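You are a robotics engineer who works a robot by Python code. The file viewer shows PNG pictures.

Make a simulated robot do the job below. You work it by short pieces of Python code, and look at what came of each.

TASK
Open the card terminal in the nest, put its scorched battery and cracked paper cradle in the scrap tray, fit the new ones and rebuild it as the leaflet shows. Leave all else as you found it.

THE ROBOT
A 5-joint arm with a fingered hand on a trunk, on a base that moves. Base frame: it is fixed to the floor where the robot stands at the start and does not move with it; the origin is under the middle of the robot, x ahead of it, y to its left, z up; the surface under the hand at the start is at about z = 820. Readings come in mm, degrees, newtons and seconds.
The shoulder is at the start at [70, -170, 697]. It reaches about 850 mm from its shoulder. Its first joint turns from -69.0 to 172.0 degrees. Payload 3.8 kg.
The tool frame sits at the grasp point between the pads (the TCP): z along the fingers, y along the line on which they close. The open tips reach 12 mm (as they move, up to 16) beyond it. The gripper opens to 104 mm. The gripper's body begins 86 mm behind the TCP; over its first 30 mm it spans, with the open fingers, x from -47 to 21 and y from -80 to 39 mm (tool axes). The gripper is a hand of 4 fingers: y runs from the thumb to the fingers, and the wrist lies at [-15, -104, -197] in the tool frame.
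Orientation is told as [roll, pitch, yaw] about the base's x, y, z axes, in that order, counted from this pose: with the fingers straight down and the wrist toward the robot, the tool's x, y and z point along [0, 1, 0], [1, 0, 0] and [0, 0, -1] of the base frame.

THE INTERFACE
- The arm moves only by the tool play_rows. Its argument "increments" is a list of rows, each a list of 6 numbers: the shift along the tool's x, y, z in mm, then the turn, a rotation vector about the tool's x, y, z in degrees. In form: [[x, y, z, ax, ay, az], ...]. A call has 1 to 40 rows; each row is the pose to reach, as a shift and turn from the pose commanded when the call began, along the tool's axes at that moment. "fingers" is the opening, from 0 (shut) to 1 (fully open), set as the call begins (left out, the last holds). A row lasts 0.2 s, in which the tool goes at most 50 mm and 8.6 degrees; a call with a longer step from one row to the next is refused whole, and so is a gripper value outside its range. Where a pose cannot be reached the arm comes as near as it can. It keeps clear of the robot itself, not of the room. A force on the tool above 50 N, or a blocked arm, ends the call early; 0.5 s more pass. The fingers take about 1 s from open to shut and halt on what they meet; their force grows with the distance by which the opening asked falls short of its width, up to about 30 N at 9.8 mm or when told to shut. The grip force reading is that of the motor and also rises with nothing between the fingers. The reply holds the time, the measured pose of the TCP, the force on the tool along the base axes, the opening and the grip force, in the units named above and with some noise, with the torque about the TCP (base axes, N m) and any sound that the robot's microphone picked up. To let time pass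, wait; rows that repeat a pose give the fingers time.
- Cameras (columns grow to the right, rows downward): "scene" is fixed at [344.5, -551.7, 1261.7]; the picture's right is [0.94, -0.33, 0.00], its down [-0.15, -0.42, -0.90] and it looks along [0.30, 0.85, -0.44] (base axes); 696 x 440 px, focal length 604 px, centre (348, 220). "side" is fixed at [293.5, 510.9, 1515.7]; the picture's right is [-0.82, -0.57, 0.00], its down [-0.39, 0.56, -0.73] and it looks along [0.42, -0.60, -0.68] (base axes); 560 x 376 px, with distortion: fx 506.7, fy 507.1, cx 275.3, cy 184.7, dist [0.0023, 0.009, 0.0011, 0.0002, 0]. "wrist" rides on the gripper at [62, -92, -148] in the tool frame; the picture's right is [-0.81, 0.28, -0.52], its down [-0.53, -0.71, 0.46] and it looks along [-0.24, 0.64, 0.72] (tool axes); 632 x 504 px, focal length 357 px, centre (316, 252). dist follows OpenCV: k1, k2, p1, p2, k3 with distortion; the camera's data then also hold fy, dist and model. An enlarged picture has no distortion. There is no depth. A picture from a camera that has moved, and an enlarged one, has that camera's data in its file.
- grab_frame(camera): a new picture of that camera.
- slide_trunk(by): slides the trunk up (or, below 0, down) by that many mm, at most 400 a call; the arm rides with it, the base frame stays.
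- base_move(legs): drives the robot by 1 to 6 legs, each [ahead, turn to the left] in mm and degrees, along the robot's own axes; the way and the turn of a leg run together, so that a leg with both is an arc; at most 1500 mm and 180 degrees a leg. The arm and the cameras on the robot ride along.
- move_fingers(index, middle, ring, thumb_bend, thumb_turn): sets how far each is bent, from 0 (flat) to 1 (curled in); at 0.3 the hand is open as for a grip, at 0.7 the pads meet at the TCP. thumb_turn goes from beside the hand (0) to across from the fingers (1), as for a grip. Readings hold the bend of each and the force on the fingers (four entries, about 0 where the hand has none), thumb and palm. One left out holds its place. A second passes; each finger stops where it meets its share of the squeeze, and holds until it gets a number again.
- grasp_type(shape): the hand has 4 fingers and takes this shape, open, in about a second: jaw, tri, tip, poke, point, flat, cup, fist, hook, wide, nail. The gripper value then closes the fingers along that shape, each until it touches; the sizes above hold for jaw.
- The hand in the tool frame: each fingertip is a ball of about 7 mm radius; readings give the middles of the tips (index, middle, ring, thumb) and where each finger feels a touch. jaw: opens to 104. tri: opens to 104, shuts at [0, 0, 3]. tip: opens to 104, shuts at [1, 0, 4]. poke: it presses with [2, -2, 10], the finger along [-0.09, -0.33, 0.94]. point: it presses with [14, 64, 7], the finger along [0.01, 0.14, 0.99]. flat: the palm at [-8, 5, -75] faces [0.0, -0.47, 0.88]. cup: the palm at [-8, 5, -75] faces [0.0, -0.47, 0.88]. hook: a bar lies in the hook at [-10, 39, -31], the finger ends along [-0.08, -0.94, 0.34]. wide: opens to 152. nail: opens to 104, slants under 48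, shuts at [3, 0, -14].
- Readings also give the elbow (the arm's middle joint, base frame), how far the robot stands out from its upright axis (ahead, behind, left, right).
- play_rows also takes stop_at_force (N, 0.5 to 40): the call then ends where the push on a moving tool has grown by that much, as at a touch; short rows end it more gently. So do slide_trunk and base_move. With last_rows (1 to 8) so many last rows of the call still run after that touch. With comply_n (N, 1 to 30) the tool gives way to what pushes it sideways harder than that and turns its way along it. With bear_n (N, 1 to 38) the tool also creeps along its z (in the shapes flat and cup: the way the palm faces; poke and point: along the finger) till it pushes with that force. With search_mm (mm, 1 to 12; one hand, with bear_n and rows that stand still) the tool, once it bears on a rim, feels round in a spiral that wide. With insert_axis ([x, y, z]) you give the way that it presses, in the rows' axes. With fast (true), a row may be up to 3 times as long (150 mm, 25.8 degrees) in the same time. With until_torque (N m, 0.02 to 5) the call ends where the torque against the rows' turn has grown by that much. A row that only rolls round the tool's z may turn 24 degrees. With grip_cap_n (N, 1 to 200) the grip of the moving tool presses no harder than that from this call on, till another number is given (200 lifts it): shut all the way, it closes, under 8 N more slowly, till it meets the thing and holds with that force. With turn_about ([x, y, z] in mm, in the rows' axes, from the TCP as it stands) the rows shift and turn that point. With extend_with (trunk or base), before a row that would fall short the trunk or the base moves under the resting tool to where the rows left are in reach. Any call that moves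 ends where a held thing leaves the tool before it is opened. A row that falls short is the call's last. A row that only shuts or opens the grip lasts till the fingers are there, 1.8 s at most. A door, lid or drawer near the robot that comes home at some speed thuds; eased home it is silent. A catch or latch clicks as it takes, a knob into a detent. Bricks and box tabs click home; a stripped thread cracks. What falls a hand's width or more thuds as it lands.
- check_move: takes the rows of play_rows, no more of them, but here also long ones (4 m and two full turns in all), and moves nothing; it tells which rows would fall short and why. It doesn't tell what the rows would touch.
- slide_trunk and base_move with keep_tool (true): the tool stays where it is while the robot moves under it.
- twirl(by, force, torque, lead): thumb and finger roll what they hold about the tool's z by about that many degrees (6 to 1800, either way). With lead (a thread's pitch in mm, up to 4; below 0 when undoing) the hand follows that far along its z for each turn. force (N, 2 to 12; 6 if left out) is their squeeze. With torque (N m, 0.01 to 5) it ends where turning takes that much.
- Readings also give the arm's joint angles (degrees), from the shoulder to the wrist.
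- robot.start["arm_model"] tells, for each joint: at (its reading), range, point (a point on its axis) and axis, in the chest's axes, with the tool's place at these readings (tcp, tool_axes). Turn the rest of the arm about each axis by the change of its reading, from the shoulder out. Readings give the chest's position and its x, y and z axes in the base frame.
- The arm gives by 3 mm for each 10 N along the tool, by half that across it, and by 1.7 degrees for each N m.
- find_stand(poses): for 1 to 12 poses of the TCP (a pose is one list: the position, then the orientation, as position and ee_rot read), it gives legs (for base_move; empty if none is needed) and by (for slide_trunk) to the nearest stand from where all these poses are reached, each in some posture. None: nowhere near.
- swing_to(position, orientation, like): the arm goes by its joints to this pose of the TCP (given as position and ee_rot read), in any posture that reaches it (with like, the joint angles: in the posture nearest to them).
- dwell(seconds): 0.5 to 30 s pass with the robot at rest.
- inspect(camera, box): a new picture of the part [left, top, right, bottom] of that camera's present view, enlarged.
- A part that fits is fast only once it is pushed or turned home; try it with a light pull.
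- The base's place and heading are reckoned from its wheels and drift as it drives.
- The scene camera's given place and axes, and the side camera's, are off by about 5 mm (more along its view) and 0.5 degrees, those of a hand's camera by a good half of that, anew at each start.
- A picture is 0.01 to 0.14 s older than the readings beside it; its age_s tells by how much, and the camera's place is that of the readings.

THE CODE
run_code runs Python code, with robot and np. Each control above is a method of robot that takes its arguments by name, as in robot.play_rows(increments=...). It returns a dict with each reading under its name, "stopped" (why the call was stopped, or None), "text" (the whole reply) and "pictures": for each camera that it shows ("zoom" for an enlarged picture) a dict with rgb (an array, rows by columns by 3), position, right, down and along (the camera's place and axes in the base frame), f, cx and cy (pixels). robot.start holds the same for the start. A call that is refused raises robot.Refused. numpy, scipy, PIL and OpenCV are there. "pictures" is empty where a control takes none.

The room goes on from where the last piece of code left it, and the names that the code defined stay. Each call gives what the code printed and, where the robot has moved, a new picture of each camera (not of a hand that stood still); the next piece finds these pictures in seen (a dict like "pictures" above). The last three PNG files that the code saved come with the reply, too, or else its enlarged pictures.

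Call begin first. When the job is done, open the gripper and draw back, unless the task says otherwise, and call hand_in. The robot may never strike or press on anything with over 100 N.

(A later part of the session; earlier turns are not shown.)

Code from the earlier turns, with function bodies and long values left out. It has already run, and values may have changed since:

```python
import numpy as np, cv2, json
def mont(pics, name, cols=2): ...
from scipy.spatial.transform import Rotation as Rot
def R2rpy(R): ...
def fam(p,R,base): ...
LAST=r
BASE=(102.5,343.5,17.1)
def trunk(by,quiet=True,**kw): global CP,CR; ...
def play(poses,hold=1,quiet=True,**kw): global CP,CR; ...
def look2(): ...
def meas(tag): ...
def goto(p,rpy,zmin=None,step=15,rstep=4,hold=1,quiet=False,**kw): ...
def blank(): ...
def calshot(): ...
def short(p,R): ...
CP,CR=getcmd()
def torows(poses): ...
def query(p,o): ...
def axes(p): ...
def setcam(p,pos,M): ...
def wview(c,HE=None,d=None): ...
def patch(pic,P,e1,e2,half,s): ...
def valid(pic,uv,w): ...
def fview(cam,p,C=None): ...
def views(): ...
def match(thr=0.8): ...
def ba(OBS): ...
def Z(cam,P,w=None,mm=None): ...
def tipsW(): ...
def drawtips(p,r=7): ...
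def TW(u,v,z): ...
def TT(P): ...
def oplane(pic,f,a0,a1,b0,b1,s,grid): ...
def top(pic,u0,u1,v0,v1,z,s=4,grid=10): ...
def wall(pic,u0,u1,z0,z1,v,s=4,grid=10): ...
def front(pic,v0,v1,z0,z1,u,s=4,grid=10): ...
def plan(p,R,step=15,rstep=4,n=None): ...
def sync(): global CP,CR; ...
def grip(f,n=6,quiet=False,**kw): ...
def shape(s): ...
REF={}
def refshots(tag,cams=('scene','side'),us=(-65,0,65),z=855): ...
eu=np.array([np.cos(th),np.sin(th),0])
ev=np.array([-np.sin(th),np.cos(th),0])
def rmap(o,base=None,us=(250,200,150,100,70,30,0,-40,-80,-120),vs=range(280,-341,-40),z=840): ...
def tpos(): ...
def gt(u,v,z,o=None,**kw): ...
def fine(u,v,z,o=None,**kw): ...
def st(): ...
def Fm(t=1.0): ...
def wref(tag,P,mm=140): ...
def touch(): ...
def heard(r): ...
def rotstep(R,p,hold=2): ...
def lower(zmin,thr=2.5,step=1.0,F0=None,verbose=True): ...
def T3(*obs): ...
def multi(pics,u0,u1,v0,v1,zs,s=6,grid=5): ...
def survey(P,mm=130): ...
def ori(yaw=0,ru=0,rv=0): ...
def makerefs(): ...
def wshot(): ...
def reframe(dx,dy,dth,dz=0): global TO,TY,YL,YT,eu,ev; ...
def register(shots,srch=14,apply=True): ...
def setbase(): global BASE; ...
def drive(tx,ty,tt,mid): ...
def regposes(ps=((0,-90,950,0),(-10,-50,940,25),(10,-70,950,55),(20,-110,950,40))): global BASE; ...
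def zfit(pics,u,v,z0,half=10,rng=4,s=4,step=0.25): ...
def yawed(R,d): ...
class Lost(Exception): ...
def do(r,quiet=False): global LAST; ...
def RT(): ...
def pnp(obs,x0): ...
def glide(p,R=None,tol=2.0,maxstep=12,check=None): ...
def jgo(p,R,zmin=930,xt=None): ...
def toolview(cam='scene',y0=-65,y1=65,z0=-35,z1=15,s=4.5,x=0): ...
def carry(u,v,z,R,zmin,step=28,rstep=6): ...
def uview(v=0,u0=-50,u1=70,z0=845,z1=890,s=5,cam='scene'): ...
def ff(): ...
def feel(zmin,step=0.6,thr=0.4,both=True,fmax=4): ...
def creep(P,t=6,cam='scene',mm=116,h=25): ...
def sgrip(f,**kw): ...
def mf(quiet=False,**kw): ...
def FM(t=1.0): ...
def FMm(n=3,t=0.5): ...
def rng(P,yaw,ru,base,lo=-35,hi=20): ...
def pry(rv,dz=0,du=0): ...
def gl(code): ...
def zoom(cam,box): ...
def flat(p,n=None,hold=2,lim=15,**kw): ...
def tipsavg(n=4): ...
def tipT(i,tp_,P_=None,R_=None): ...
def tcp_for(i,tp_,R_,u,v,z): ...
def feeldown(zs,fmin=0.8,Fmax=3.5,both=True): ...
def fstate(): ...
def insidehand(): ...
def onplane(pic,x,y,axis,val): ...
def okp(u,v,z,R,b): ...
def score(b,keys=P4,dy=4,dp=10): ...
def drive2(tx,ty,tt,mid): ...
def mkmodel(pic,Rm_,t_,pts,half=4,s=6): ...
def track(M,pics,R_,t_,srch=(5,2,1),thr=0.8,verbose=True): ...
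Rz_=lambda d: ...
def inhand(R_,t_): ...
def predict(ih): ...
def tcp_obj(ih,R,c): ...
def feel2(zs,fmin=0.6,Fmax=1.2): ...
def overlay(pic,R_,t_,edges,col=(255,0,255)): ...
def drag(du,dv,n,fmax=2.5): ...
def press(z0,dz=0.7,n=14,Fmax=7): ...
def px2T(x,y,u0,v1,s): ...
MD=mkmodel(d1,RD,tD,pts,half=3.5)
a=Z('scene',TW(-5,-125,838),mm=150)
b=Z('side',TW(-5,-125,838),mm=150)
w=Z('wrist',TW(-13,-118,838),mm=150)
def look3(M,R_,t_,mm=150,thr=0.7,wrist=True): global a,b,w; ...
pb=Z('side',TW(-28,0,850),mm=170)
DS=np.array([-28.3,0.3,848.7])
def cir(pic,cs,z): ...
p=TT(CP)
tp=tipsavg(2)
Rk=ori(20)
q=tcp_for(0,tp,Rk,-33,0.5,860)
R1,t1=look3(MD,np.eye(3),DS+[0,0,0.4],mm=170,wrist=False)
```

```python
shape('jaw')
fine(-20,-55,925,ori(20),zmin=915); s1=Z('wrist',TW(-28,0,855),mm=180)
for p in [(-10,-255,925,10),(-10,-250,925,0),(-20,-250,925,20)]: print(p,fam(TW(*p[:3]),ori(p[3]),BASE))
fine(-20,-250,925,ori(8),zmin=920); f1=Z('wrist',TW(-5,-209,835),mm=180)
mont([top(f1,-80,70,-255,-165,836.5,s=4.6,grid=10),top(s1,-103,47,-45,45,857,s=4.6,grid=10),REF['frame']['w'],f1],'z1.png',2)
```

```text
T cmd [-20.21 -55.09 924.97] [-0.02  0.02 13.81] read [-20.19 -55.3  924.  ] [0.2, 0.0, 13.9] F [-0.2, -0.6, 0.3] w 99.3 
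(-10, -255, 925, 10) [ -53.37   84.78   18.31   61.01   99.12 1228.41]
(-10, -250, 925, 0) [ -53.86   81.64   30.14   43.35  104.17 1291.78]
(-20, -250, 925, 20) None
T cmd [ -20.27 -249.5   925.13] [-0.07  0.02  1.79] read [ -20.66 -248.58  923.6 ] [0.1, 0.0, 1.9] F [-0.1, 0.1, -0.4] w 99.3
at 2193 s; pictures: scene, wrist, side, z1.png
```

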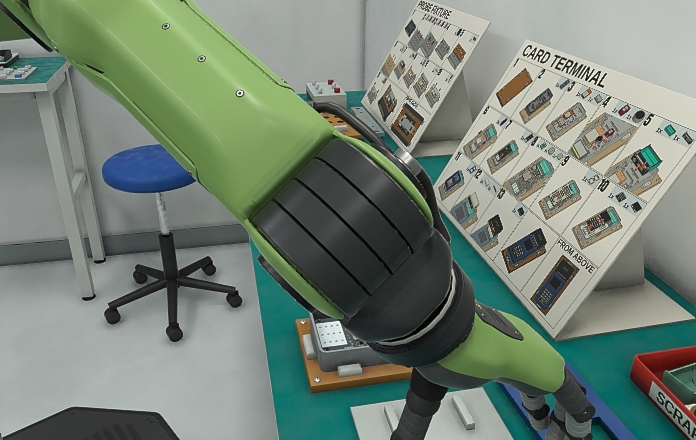

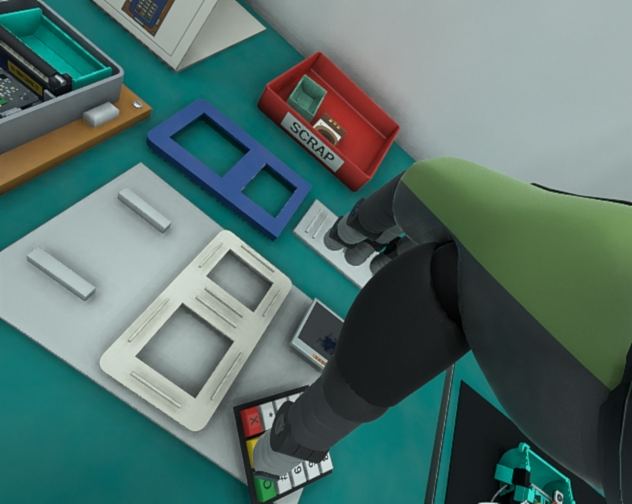

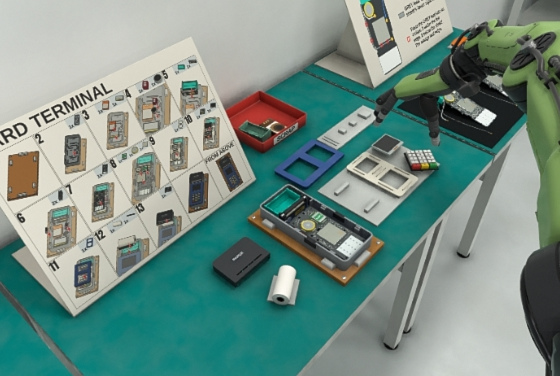

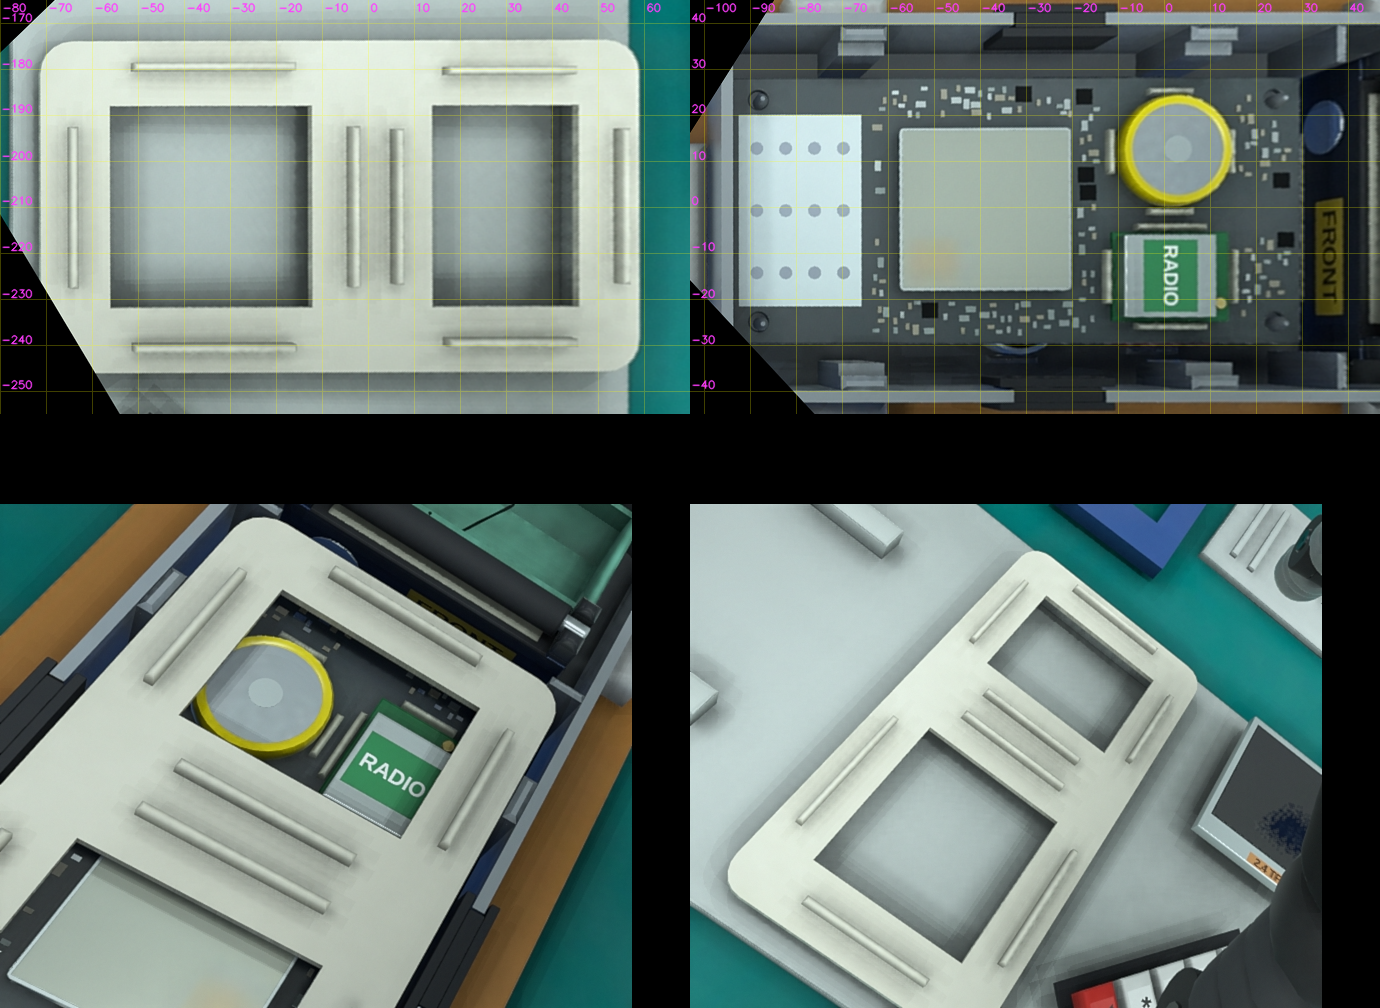

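```python
tF=np.array([-6.1,-209.8,836.5]); RF=Rz_(0.2)
pts=[(-50,21.8,0),(-50,-21.8,0),(-6.2,21.8,0),(-6.2,-21.8,0),(20.2,21.8,0),(20.2,-21.8,0),(51.8,21.8,0),(51.8,-21.8,0),(-63,34,0),(63,34,0),(63,-34,0),(-45,30.5,1),(-10,30.5,1),(-45,-30.5,1),(-10,-30.5,1),(23,29.5,1),(50,29.5,1),(23,-29.5,1),(50,-29.5,1),(-58,17,1),(-58,-17,1),(61,17,1),(61,-17,1)]
MF=mkmodel(f1,RF,tF,pts,half=3.5)
try: track(MF,[Z('side',TW(*tF),mm=170)],RF,tF,thr=0.7)
except Exception as e: print(e)
do(robot.play_rows(increments=[[0]*6],grip_cap_n=200),True)
shape('nail'); sgrip(0.29,quiet=True); robot.dwell(seconds=1); tp=tipsavg(2); print(tp.round(1),LAST['width'])
Rf=ori(0,0,-0.8)
fine(1.0,-211.4,845,Rf,zmin=890)
feel2([836,832])
b=Z('side',TW(0,-210,838),mm=100); w=Z('wrist',TW(0,-208,838),mm=130)
try: track(MF,[w],RF,tF,thr=0.7)
except Exception as e: print(e)
mont([b,w],'z1.png',2)
```

```text
track n 15 med px 0.31 t [  -7.55 -206.85  839.04] rpy [-0.05  0.21  0.14]
[[  2.3  21.7 -13.7]
 [ -8.   -4.1 -47.3]
 [-24.9  -8.2 -53.9]
 [  1.7 -23.  -14. ]] 30.8
T cmd [   0.6  -211.14  845.35] [-0.02 -0.82 -6.21] read [   0.72 -212.06  846.6 ] [0.0, -0.6, -6.1] F [0.8, -0.9, -0.3] w 30.8 
836.0 [0.  0.  0.  0.1] - [-0.27 -0.23  0.07] []
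832.0 [0. 0. 0. 0.] - [-0.15  0.35 -0.01] []
track n 8 med px 0.61 t [  -6.51 -209.77  837.31] rpy [3.47 0.04 0.27]
at 2207 s; pictures: scene, wrist, side, z1.png
```

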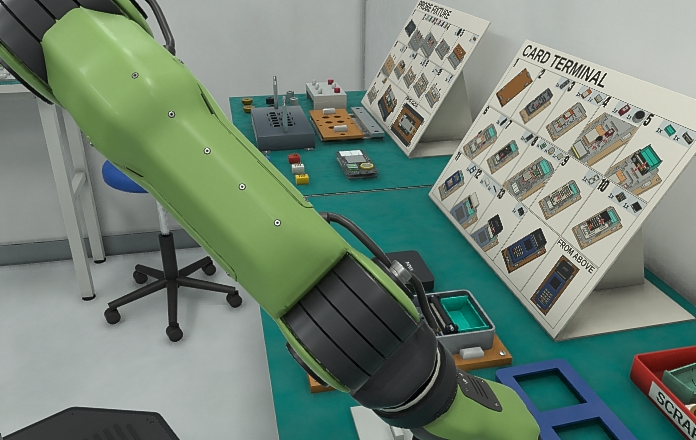

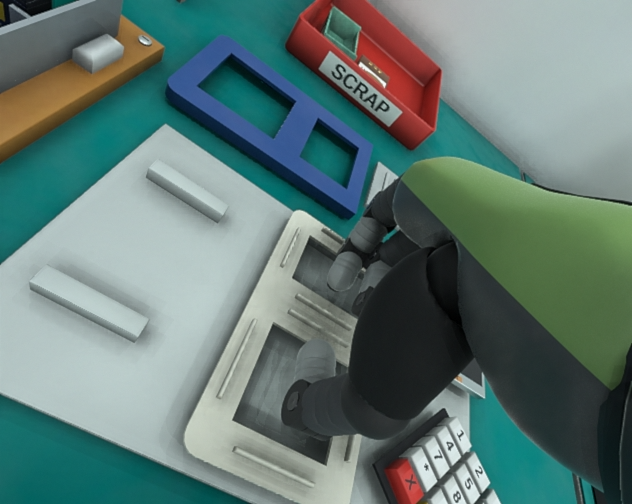

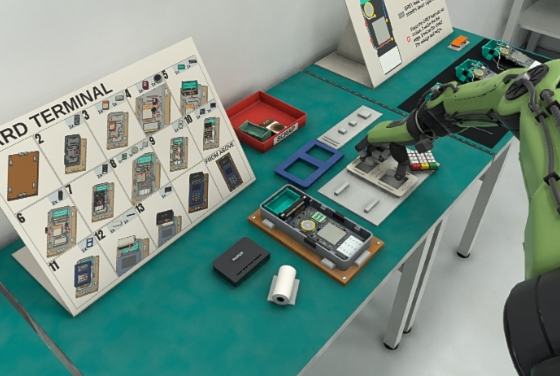

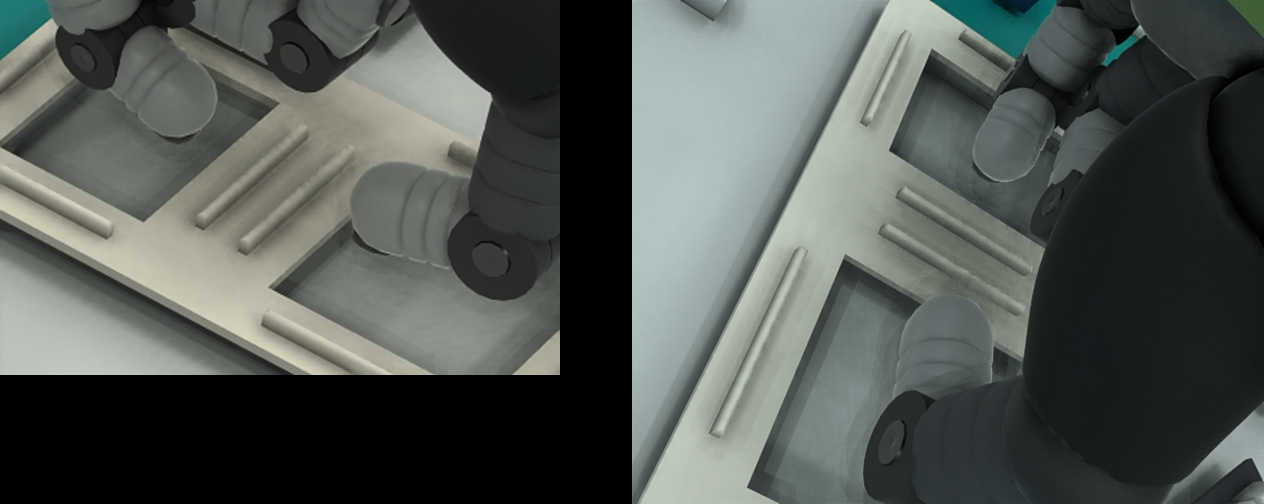

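```python
feel2([828,826.5,825.2])
r=grip(0,n=10,grip_cap_n=5); print(heard(r)); robot.dwell(seconds=0.7); F=FM(0.5)[0]; print(ff(),touch(),F,LAST['width'])
for dz in (1.5,2,3): trunk(dz); h_=heard(LAST); F=FM(0.5)[0]; print(round(CP[2],1),ff(),touch(),F,LAST['width'],h_)
b=Z('side',TW(-6,-210,842),mm=170); w=Z('wrist',TW(-8,-205,842),mm=150)
try: R1,t1=track(MF,[w,b],RF,tF+[0,0,6],thr=0.7)
except Exception as e: print(e)
mont([b,w],'z1.png',2)
```

```text
828.0 [0.  0.  0.  0.1] - [-0.23  0.07  0.24] []
826.5 [0.1 0.1 0.  0. ] - [-0.02  0.12  0.44] []
825.2 [0.1 0.  0.  0.1] - [ 0.44 -0.01 -0.24] []
w 20.7 f 4.7 [4.9, 0.0, 0.0, 0.0, 5.3, 0.0] tips [[2.7, 17.1, -12.7], [-8.3, -3.0, -56.7], [-25.5, -6.2, -63.9], [2.4, -18.5, -15.6]] F [0.8, -0.5, 0.8]
[]
[4.9 0.  0.  5.3]  [[-0.8, 13.2, -8.1], -, -, [-1.1, -13.2, -7.1]] [-0.27  0.75  1.55] 20.7
826.7 [4.9 0.  0.1 4.7]  [[-2.2, 12.0, -7.4], -, -, [-0.6, -13.8, -7.3]] [-0.12 -0.68  0.1 ] 20.1 []
828.7 [4.7 0.1 0.  4.8]  [[-1.8, 11.7, -8.8], -, -, [-1.2, -13.7, -7.0]] [0.12 0.09 0.05] 20.3 []
831.7 [4.7 0.  0.  4.7]  [[-2.4, 12.1, -8.0], -, -, [-1.8, -13.5, -7.3]] [-0.33 -0.26  0.68] 20.3 []
track n 19 med px 0.72 t [  -6.71 -210.27  841.49] rpy [-1.3  -1.72  0.86]
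at 2218 s; pictures: scene, wrist, side, z1.png
```

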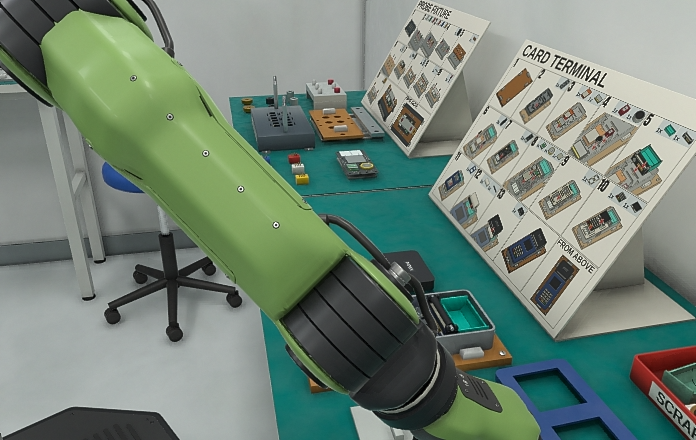

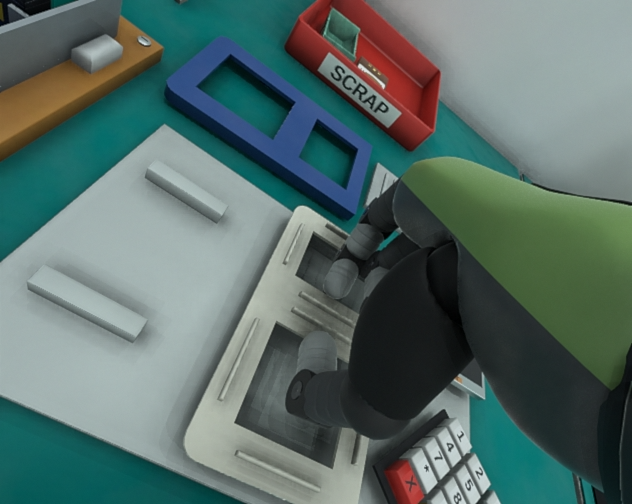

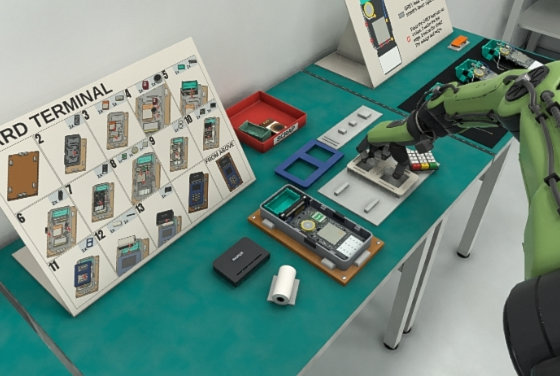

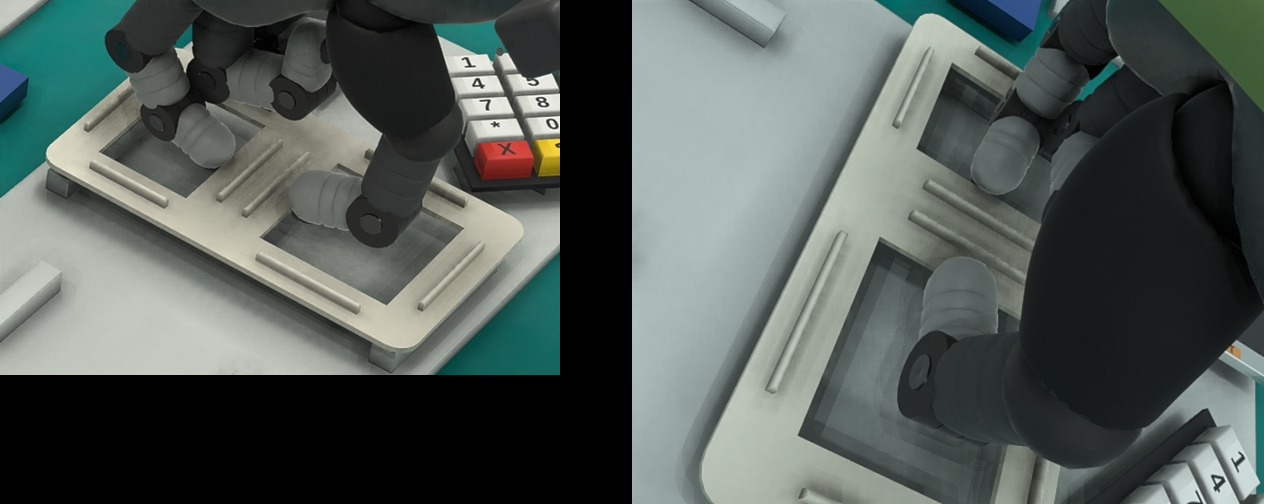

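```python
IHF=inhand(R1,t1)
trunk(12); trunk(28); print(ff(),LAST['width'])
Rfs=yawed(ori(0,1,0.7),-0.7)
FS=np.array([-28.7,0.7,857.2]); Pf=tcp_obj(IHF,Rfs,FS); print(Pf)
carry(Pf[0],Pf[1],868,Rfs,868,step=14,rstep=1); sync(); st()
R_,t_=predict(IHF); print('pred',t_,Rot.from_matrix(R_).as_euler('xyz',degrees=True))
R1,t1=look3(MF,R_,t_,mm=170,thr=0.65)
FE=[((-65,36,0),(65,36,0)),((-65,-36,0),(65,-36,0)),((-65,36,0),(-65,-36,0)),((65,36,0),(65,-36,0)),((-50,21.8,0),(-6.2,21.8,0)),((-50,-21.8,0),(-6.2,-21.8,0)),((-50,21.8,0),(-50,-21.8,0)),((51.8,21.8,0),(51.8,-21.8,0))]
mont([overlay(a,R1,t1,FE),overlay(b,R1,t1,FE)],'z1.png',2)
```

```text
[4.7 0.  0.  4.7] 20.3
[-21.66  -0.08 847.21]
carried in 7.9 s  [[-2.4, 14.2, -6.4], -, -, [-1.0, -12.2, -8.0]] 19.4
T cmd [-22.35  -0.43 867.16] [ 0.95  0.67 -6.92] read [-22.63   0.56 867.5 ] [0.9, 0.4, -7.0] F [0.4, 0.0, 0.2] w 19.4 
pred [-29.4    0.36 877.15] [-0.3  -0.24  0.14]
track n 6 med px 0.33 t [-28.31   1.91 879.09] rpy [-2.76  1.46 -1.29]
track n 12 med px 0.54 t [-28.64   1.16 879.6 ] rpy [-3.54  5.71 -2.05]
at 2228 s; pictures: scene, wrist, side, z1.png
```

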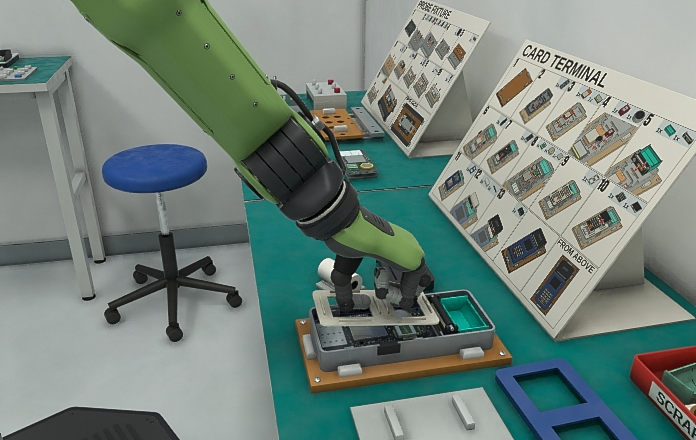

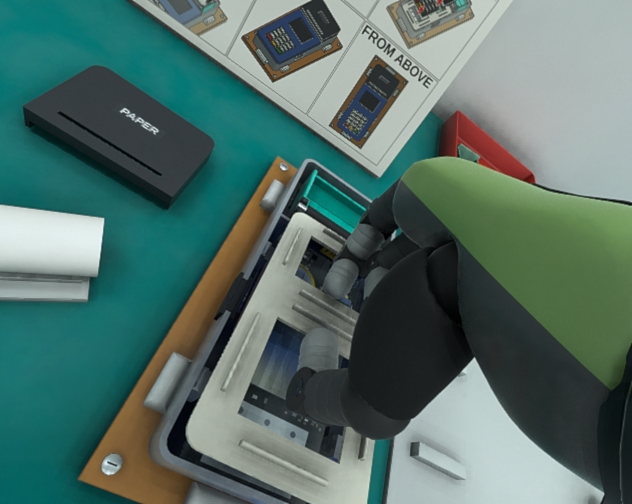

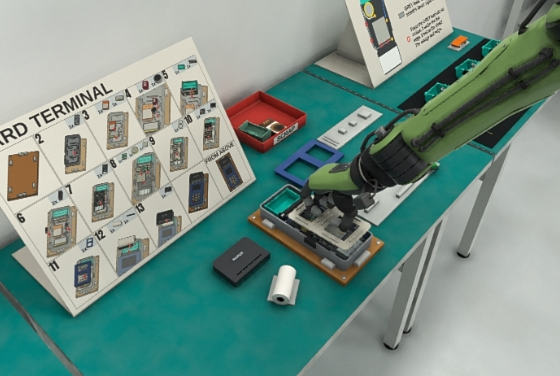

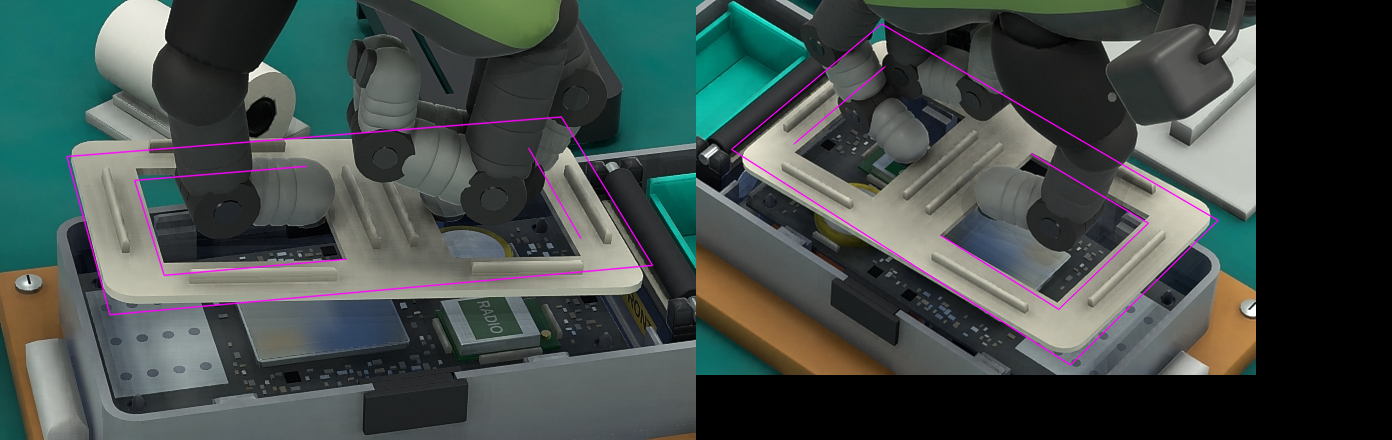

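```python
E=lambda r,p,y: Rot.from_euler('xyz',[r,p,y],degrees=True).as_matrix()
R1,t1=track(MF,[a,b],E(-3.5,5.7,-2),np.array([-28.6,1.8,879.0]),thr=0.65)
R2,t2=track(MF,[a,b,w],R1,t1,thr=0.65)
print(ff(),touch(),LAST['fingertips'])
mont([overlay(a,R1,t1,FE),overlay(b,R1,t1,FE)],'z1.png',2)
```

```text
track n 16 med px 0.3 t [-28.26   1.71 878.56] rpy [-2.98  5.82 -1.98]
track n 26 med px 0.68 t [-28.36   1.11 878.63] rpy [-2.37  5.77 -1.98]
[5.4 0.  0.  5.5]  [[-2.4, 14.2, -6.4], -, -, [-1.0, -12.2, -8.0]] [[1.8, 17.9, -13.0], [-8.3, -3.0, -56.7], [-25.6, -4.8, -63.5], [3.4, -18.3, -16.5]]
at 2228 s; pictures: z1.png
```

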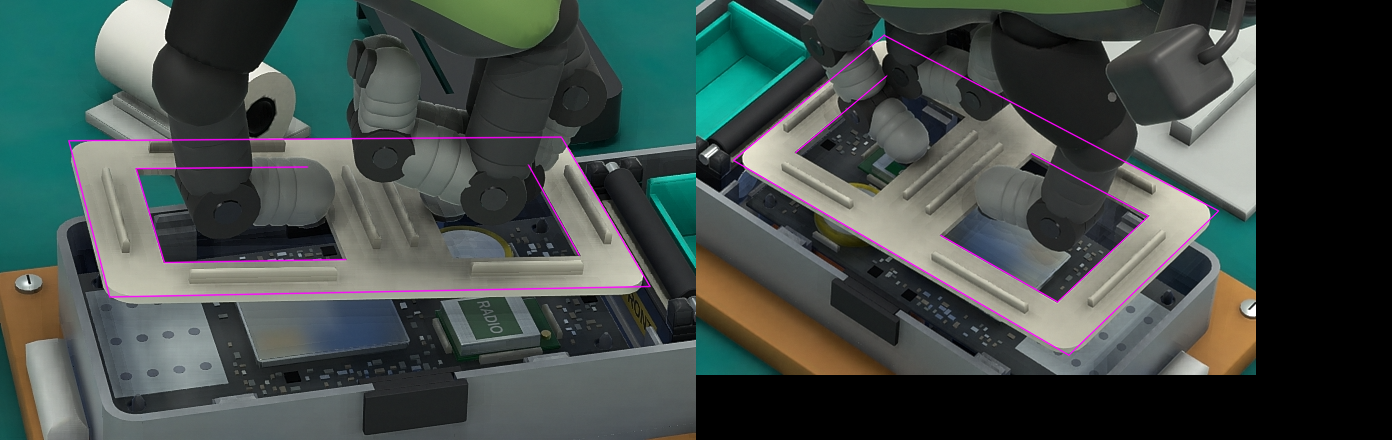

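```python
def mkH(pic,pts,half=4): return mkmodel(pic,np.eye(3),np.zeros(3),pts,half=half)
def shift2(M,pic,sr=3,thr=0.8,verbose=True):
    rows=[]
    for L in M:
        P=TW(*L['m']); T_,uv=patch(pic,P,eu,ev,L['half'],L['s']); H_,W_=pic['rgb'].shape[:2]
        if uv.min()<0 or uv[...,0].max()>W_-1 or uv[...,1].max()>H_-1: continue
        I=cv2.GaussianBlur(patch(pic,P,eu,ev,L['half']+sr,L['s'])[0],(0,0),1.0)
        m=cv2.matchTemplate(I,L['ref'],cv2.TM_CCOEFF_NORMED); _,mx,_,(i,j)=cv2.minMaxLoc(m)
        if mx<thr or not(0<i<m.shape[1]-1 and 0<j<m.shape[0]-1): continue
        sub=lambda a,b,c: 0.5*(a-c)/(a-2*b+c)
        rows.append((L['m'][0],L['m'][1],(i+sub(*m[j,i-1:i+2]))/L['s']-sr,(j+sub(*m[j-1:j+2,i]))/L['s']-sr,mx))
    rows=np.array(rows)
    if verbose: print(rows.round(2))
    return rows
MH=mkH(pb,[(-93,39,858.4),(-93,-38,858.4),(-31,42,858.4),(-10,42,858.4),(-31,-41,858.4),(-10,-41,858.4),(-33,45,850),(-8,45,850),(39,38,858.4),(39,-36,858.4),(51,33,862)])
rows=shift2(MH,Z('side',TW(-28,0,850),mm=170))
IHF=inhand(R1,t1)
Rn=RT()@E(-0.5,0.8,-0.1)@R1.T@RT().T@CR; print(R2rpy(Rn))
```

```text
[[-93.   -38.    -0.09   0.03   0.97]
 [-33.    45.    -0.02  -0.03   1.  ]
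 [ -8.    45.    -0.15   0.18   1.  ]
 [ 39.    38.     0.06  -0.04   0.97]]
[ 3.33 -4.4  -5.26]
at 2228 s; pictures: 4416_zoom.png
```

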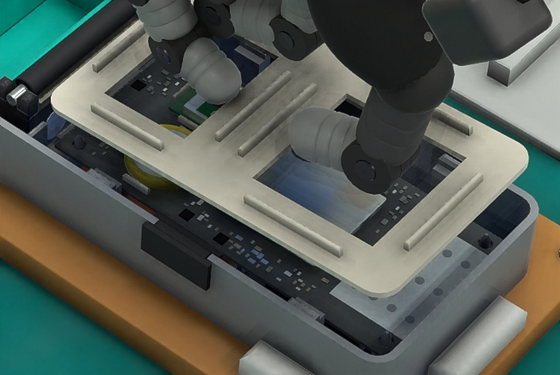

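```python
FS=np.array([-28.3,0.45,857.2]); Pf=tcp_obj(IHF,Rn,FS); print(Pf)
fine(Pf[0],Pf[1],Pf[2]+16,Rn,zmin=Pf[2]+20,step=5,rstep=1)
R_,t_=predict(IHF); R1,t1=look3(MF,R_,t_,mm=170,thr=0.65,wrist=False); print(ff())
robot.dwell(seconds=1.5); R1,t1=look3(MF,R1,t1,mm=170,thr=0.65,wrist=False); print(ff())
mont([overlay(a,R1,t1,FE),overlay(b,R1,t1,FE)],'z1.png',2)
```

```text
[-21.35  -1.03 846.3 ]
T cmd [-21.13  -0.82 862.67] [ 3.32 -4.39 -5.27] read [-21.2    0.41 861.7 ] [3.3, -4.4, -5.2] F [0.0, 0.3, -0.1] w 19.8 
track n 6 med px 0.4 t [-29.08   0.23 872.11] rpy [ 1.42 -2.45  0.47]
[4.8 0.  0.  4.8]
track n 19 med px 0.44 t [-28.81   0.5  872.08] rpy [-2.6  -4.17  1.71]
[4.8 0.  0.  4.8]
at 2235 s; pictures: scene, wrist, side, z1.png
```

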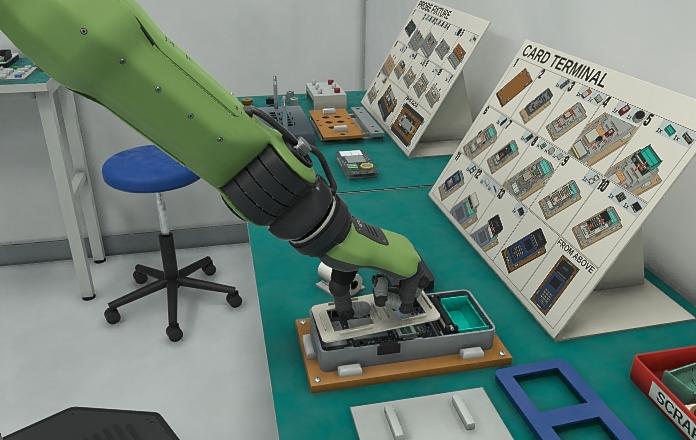

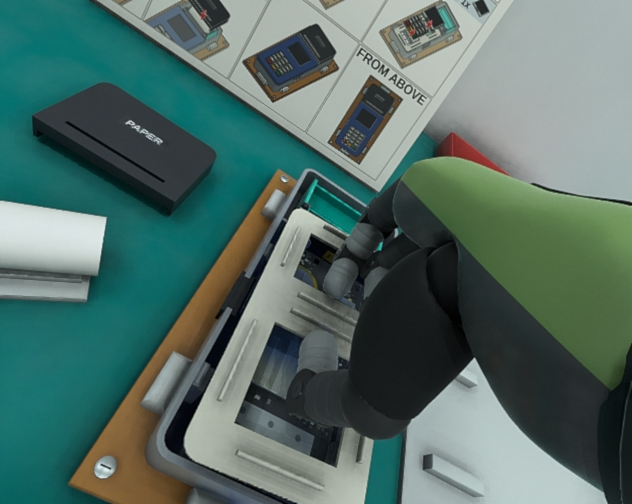

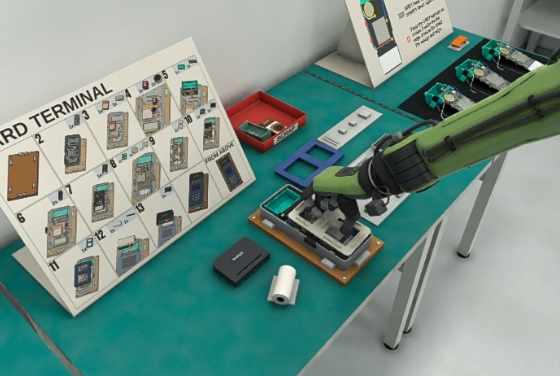

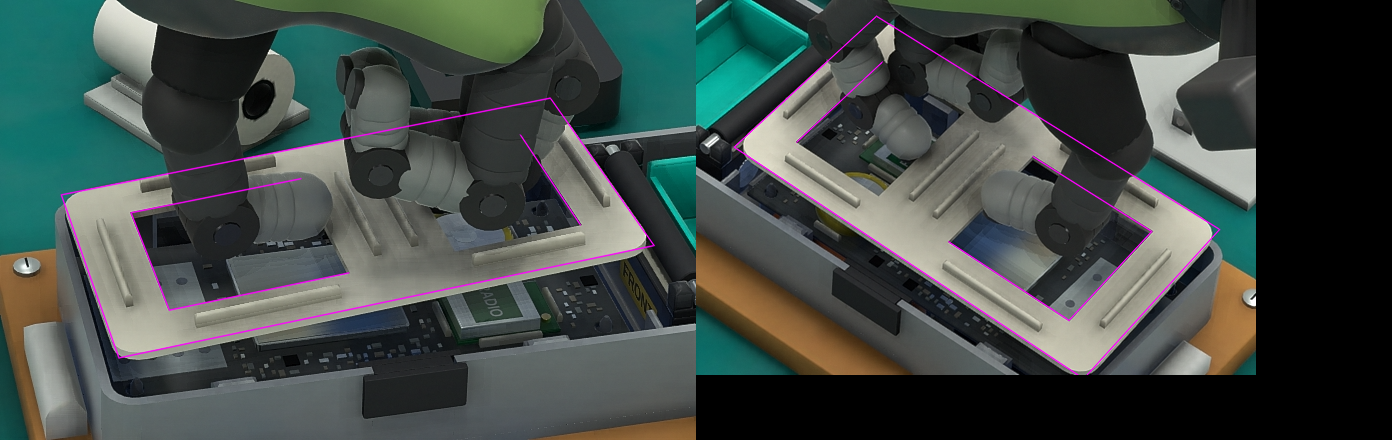

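```python
IHF=inhand(R1,t1)
Rn=RT()@E(-1.0,-1.8,0.7)@R1.T@RT().T@CR; print(R2rpy(Rn))
Pf=tcp_obj(IHF,Rn,FS); print(Pf)
fine(Pf[0],Pf[1],Pf[2]+12,Rn,zmin=Pf[2]+14,step=5,rstep=1)
def best(M,cands,t_,mm=170):
    global a,b
    a=Z('scene',TW(*t_),mm=mm); b=Z('side',TW(*t_),mm=mm); out=[]
    import io,contextlib
    for R0_ in cands:
        s=io.StringIO()
        try:
            with contextlib.redirect_stdout(s): R_,t=track(M,[a,b],R0_,t_,thr=0.65)
            out.append((int(s.getvalue().split()[2]),s.getvalue().strip(),R_,t))
        except Exception as e: pass
    o=max(out,key=lambda x:x[0]); print(o[1]); return o[2],o[3]
for dz in (12,9,7,5):
    trunk(Pf[2]+dz-CP[2]); h_=heard(LAST); F=FM(0.5)[0]; print(round(CP[2],1),ff(),F,h_)
    R1,t1=best(MF,[E(-1,-1.8,0.7),E(-1.5,3.5,-1)],FS+[0,0,dz+0.5])
    if F[2]>1.0 or h_: break
mont([overlay(a,R1,t1,FE),overlay(b,R1,t1,FE)],'z1.png',2)
```

```text
[ 4.89 -2.   -6.28]
[-21.03  -0.73 847.45]
T cmd [-21.18  -0.76 859.17] [ 4.91 -2.02 -6.28] read [-21.12  -1.29 860.  ] [4.9, -2.2, -6.1] F [0.1, 0.5, 0.6] w 20.4 
859.5 [5.6 0.1 0.  5.6] [-0.06  0.11 -0.43] []
track n 20 med px 0.47 t [-28.09   0.09 869.45] rpy [-1.62 -1.38  0.58]
856.5 [5.5 0.1 0.  5.7] [-0.08 -0.1   0.14] []
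track n 23 med px 0.44 t [-27.95   0.44 866.62] rpy [-1.69 -1.49  0.55]
854.5 [5.5 0.1 0.  5.6] [-0.1  -0.09 -0.04] []
track n 22 med px 0.31 t [-27.88   0.3  864.57] rpy [-1.78 -1.49  0.65]
852.5 [5.6 0.  0.  5.5] [-0.21  0.   -0.11] []
track n 22 med px 0.43 t [-27.91   0.4  862.9 ] rpy [-1.76 -1.8   0.61]
at 2241 s; pictures: scene, wrist, side, z1.png
```

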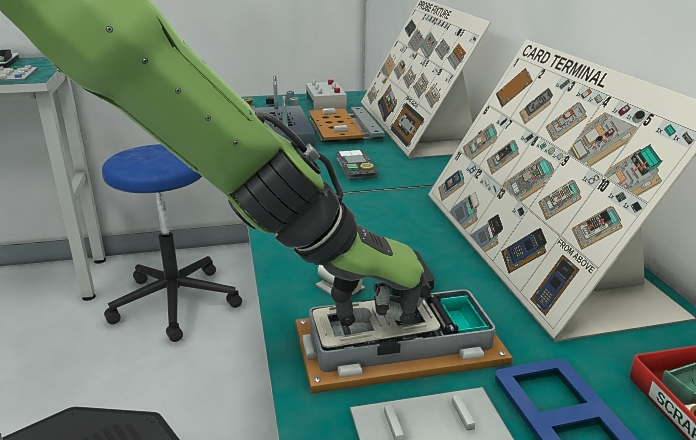

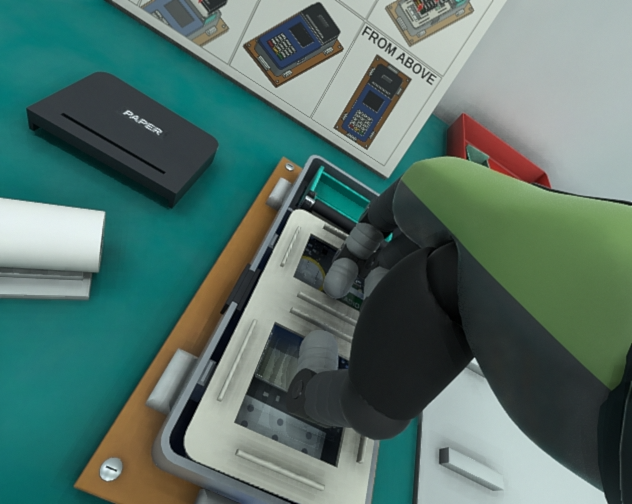

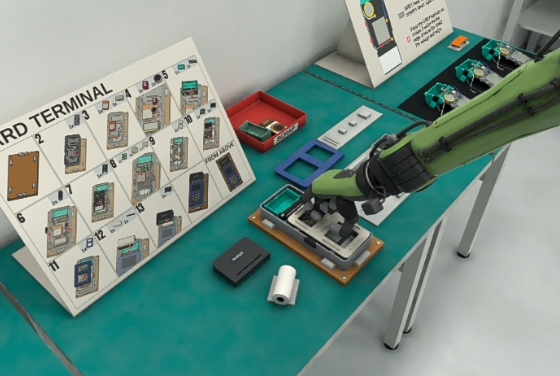

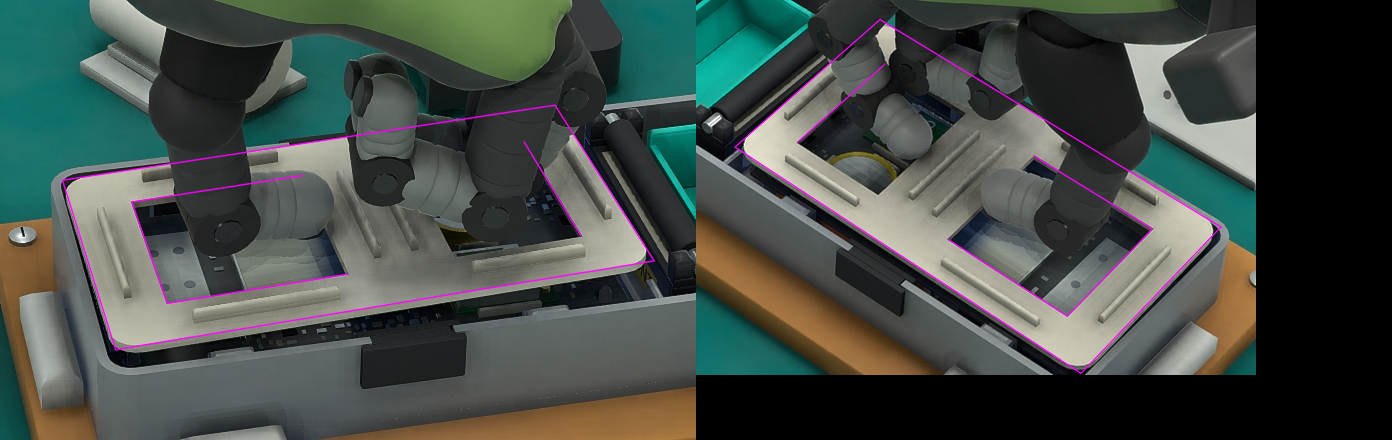

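```python
for z_ in (851,849.7,848.6,847.7,847,846.3,845.7,845.1):
    trunk(z_-CP[2]); h_=heard(LAST); F=FM(0.5)[0]; h_+=heard(LAST); print(round(CP[2],1),ff(),touch(),F,h_)
    R1,t1=best(MF,[R1,E(0,0,0),E(-1.5,3.5,-1)],np.r_[FS[:2],max(857.4,z_+10.3)])
    if F[2]>4.5 or h_: break
mont([overlay(a,R1,t1,FE),overlay(b,R1,t1,FE)],'z1.png',2)
```

```text
851.0 [5.6 0.1 0.  5.5]  [[-1.9, 13.1, -7.3], -, -, [-1.3, -13.0, -6.4]] [-0.27 -0.39 -0.2 ] []
track n 22 med px 0.59 t [-27.79   0.14 861.66] rpy [-1.98 -1.39  0.59]
849.7 [5.7 0.1 0.1 5.6]  [[-1.9, 13.3, -7.9], -, -, [-2.0, -13.3, -6.9]] [-0.24 -0.1  -0.26] []
track n 22 med px 0.51 t [-27.73  -0.18 860.52] rpy [-2.   -1.64  0.55]
848.6 [5.2 0.1 0.1 5.3]  [[-1.8, 13.0, -8.0], -, -, [-0.8, -13.3, -7.5]] [-0.49 -0.27 -0.47] []
track n 21 med px 0.5 t [-27.63   0.42 858.74] rpy [-1.32 -1.02 -0.83]
847.7 [5.2 0.  0.  5.3]  [[-2.6, 13.0, -8.2], -, -, [-1.4, -12.6, -7.8]] [-0.16 -0.6  -0.32] []
track n 21 med px 0.39 t [-27.59   0.51 858.78] rpy [-1.39 -0.97 -0.72]
847.0 [5.2 0.  0.  5. ]  [[-2.3, 13.5, -8.2], -, -, [-1.4, -13.0, -6.6]] [ 0.21 -0.4   0.83] []
track n 22 med px 0.48 t [-28.06   0.71 857.3 ] rpy [-0.02 -0.4  -0.55]
846.3 [5. 0. 0. 5.]  [[-1.8, 12.8, -7.0], -, -, [-1.4, -13.4, -6.8]] [-0.02 -0.44  0.33] []
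track n 22 med px 0.43 t [-28.07   0.7  857.31] rpy [-0.02 -0.37 -0.57]
   >> heard: snap
845.7 [5.2 0.  0.1 6. ]  [[-1.2, 14.0, -7.5], -, -, [-0.9, -13.3, -7.4]] [-0.1  -0.04  2.74] ['heard: snap']
track n 23 med px 0.48 t [-28.21   0.68 857.14] rpy [-0.04  0.01 -0.61]
at 2249 s; pictures: scene, wrist, side, z1.png
```

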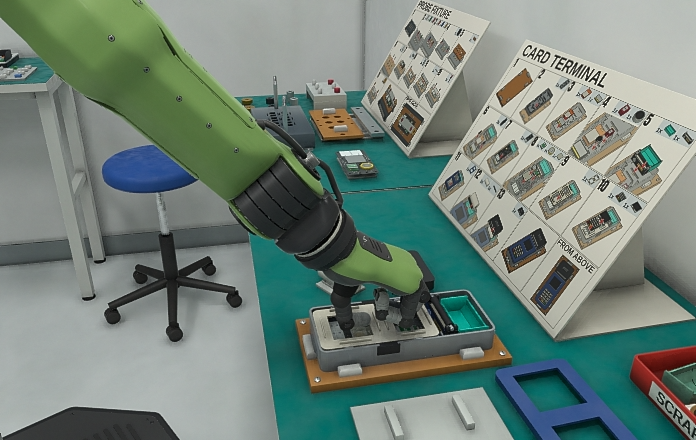

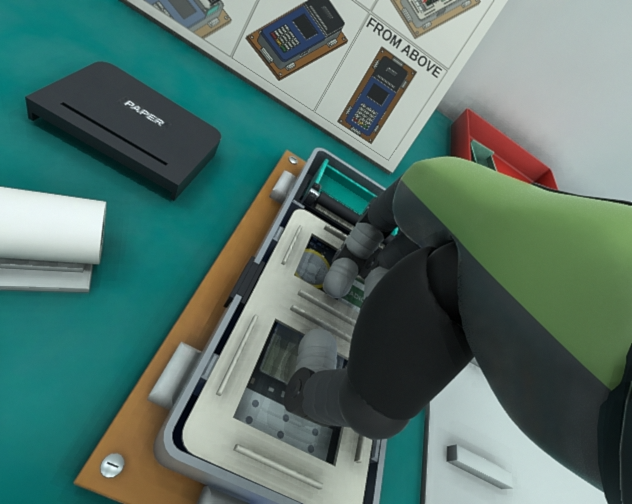

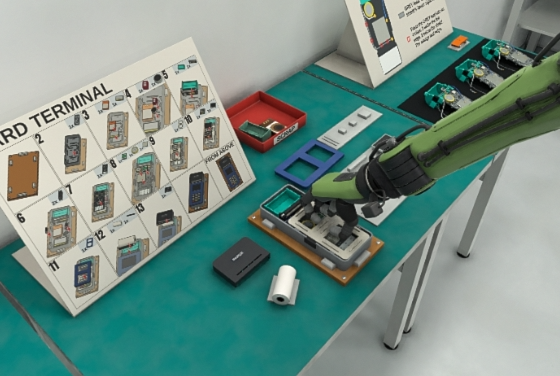

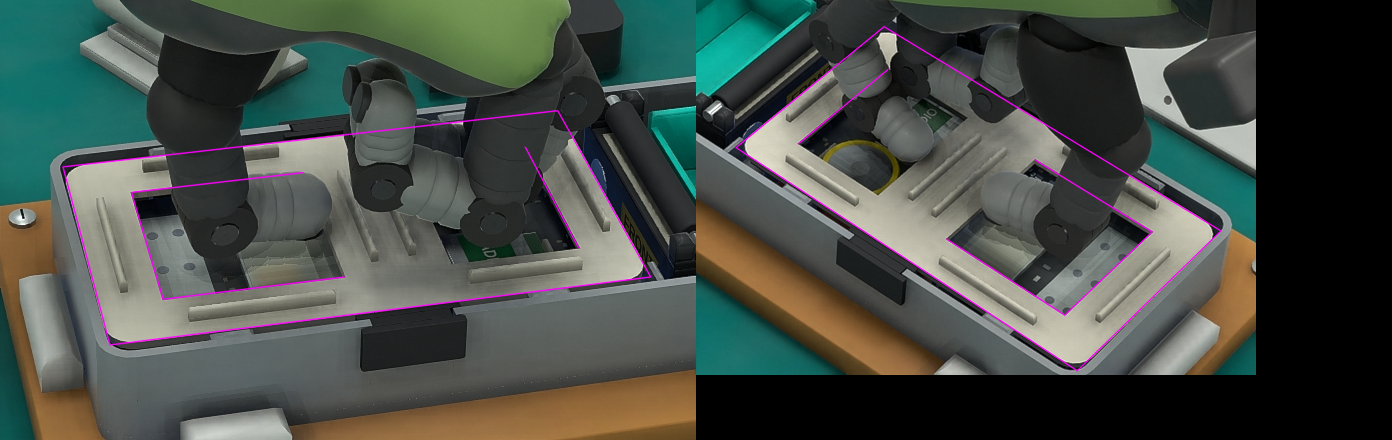

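```python
r=sgrip(0.29); print(heard(LAST)); robot.dwell(seconds=0.5); print(ff(),touch(),FM(0.5)[0])
for dz in (2,4,10): trunk(dz); print(round(CP[2],1),ff(),FM(0.5)[0],heard(LAST))
trunk(55)
do(robot.play_rows(increments=[[0]*6],grip_cap_n=200),True)
shape('jaw')
fine(-20,-55,925,ori(20),zmin=915)
R1,t1=look3(MF,np.eye(3),FS,mm=170,thr=0.65); REF['frame2']=w
rows=shift2(MH,Z('side',TW(-28,0,850),mm=170))
mont([a,b,top(w,-100,45,-42,42,858.5,s=4.7,grid=10)],'z1.png',2)
```

```text
w 30.9 f 0.0 [0.0, 0.1, 0.0, 0.1, 0.0, 0.0] tips [[2.4, 23.2, -13.7], [-9.5, -3.4, -47.5], [-25.2, -7.4, -54.8], [1.9, -22.5, -15.0]] F [0.2, 0.9, -0.1]
[]
[0.  0.1 0.  0. ] - [ 0.07  0.25 -0.18]
847.7 [0.1 0.  0.  0. ] [-0.03 -0.25 -0.43] []
851.7 [0.1 0.  0.  0.1] [-0.17 -0.01  0.08] []
861.7 [0.  0.1 0.  0. ] [0.02 0.14 0.23] []
T cmd [-19.91 -55.19 924.82] [-0.02  0.03 13.79] read [-19.83 -55.87 925.1 ] [0.0, 0.1, 13.8] F [0.2, -0.3, 1.3] w 100.6 
track n 30 med px 0.5 t [-28.14   0.61 857.17] rpy [ 0.01 -0.03 -0.6 ]
track n 21 med px 0.28 t [-28.25   0.02 858.02] rpy [-0.01 -0.03 -0.45]
[[-93.   -38.    -0.2   -0.03   0.98]
 [-31.    42.    -0.11  -0.58   0.88]
 [-31.   -41.    -0.29   0.02   0.91]
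 [-10.   -41.    -0.17  -0.05   0.92]
 [-33.    45.    -0.16  -0.03   1.  ]
 [ -8.    45.    -0.16   0.02   1.  ]
 [ 39.    38.    -0.12  -0.02   0.98]]
at 2262 s; pictures: scene, wrist, side, z1.png
```

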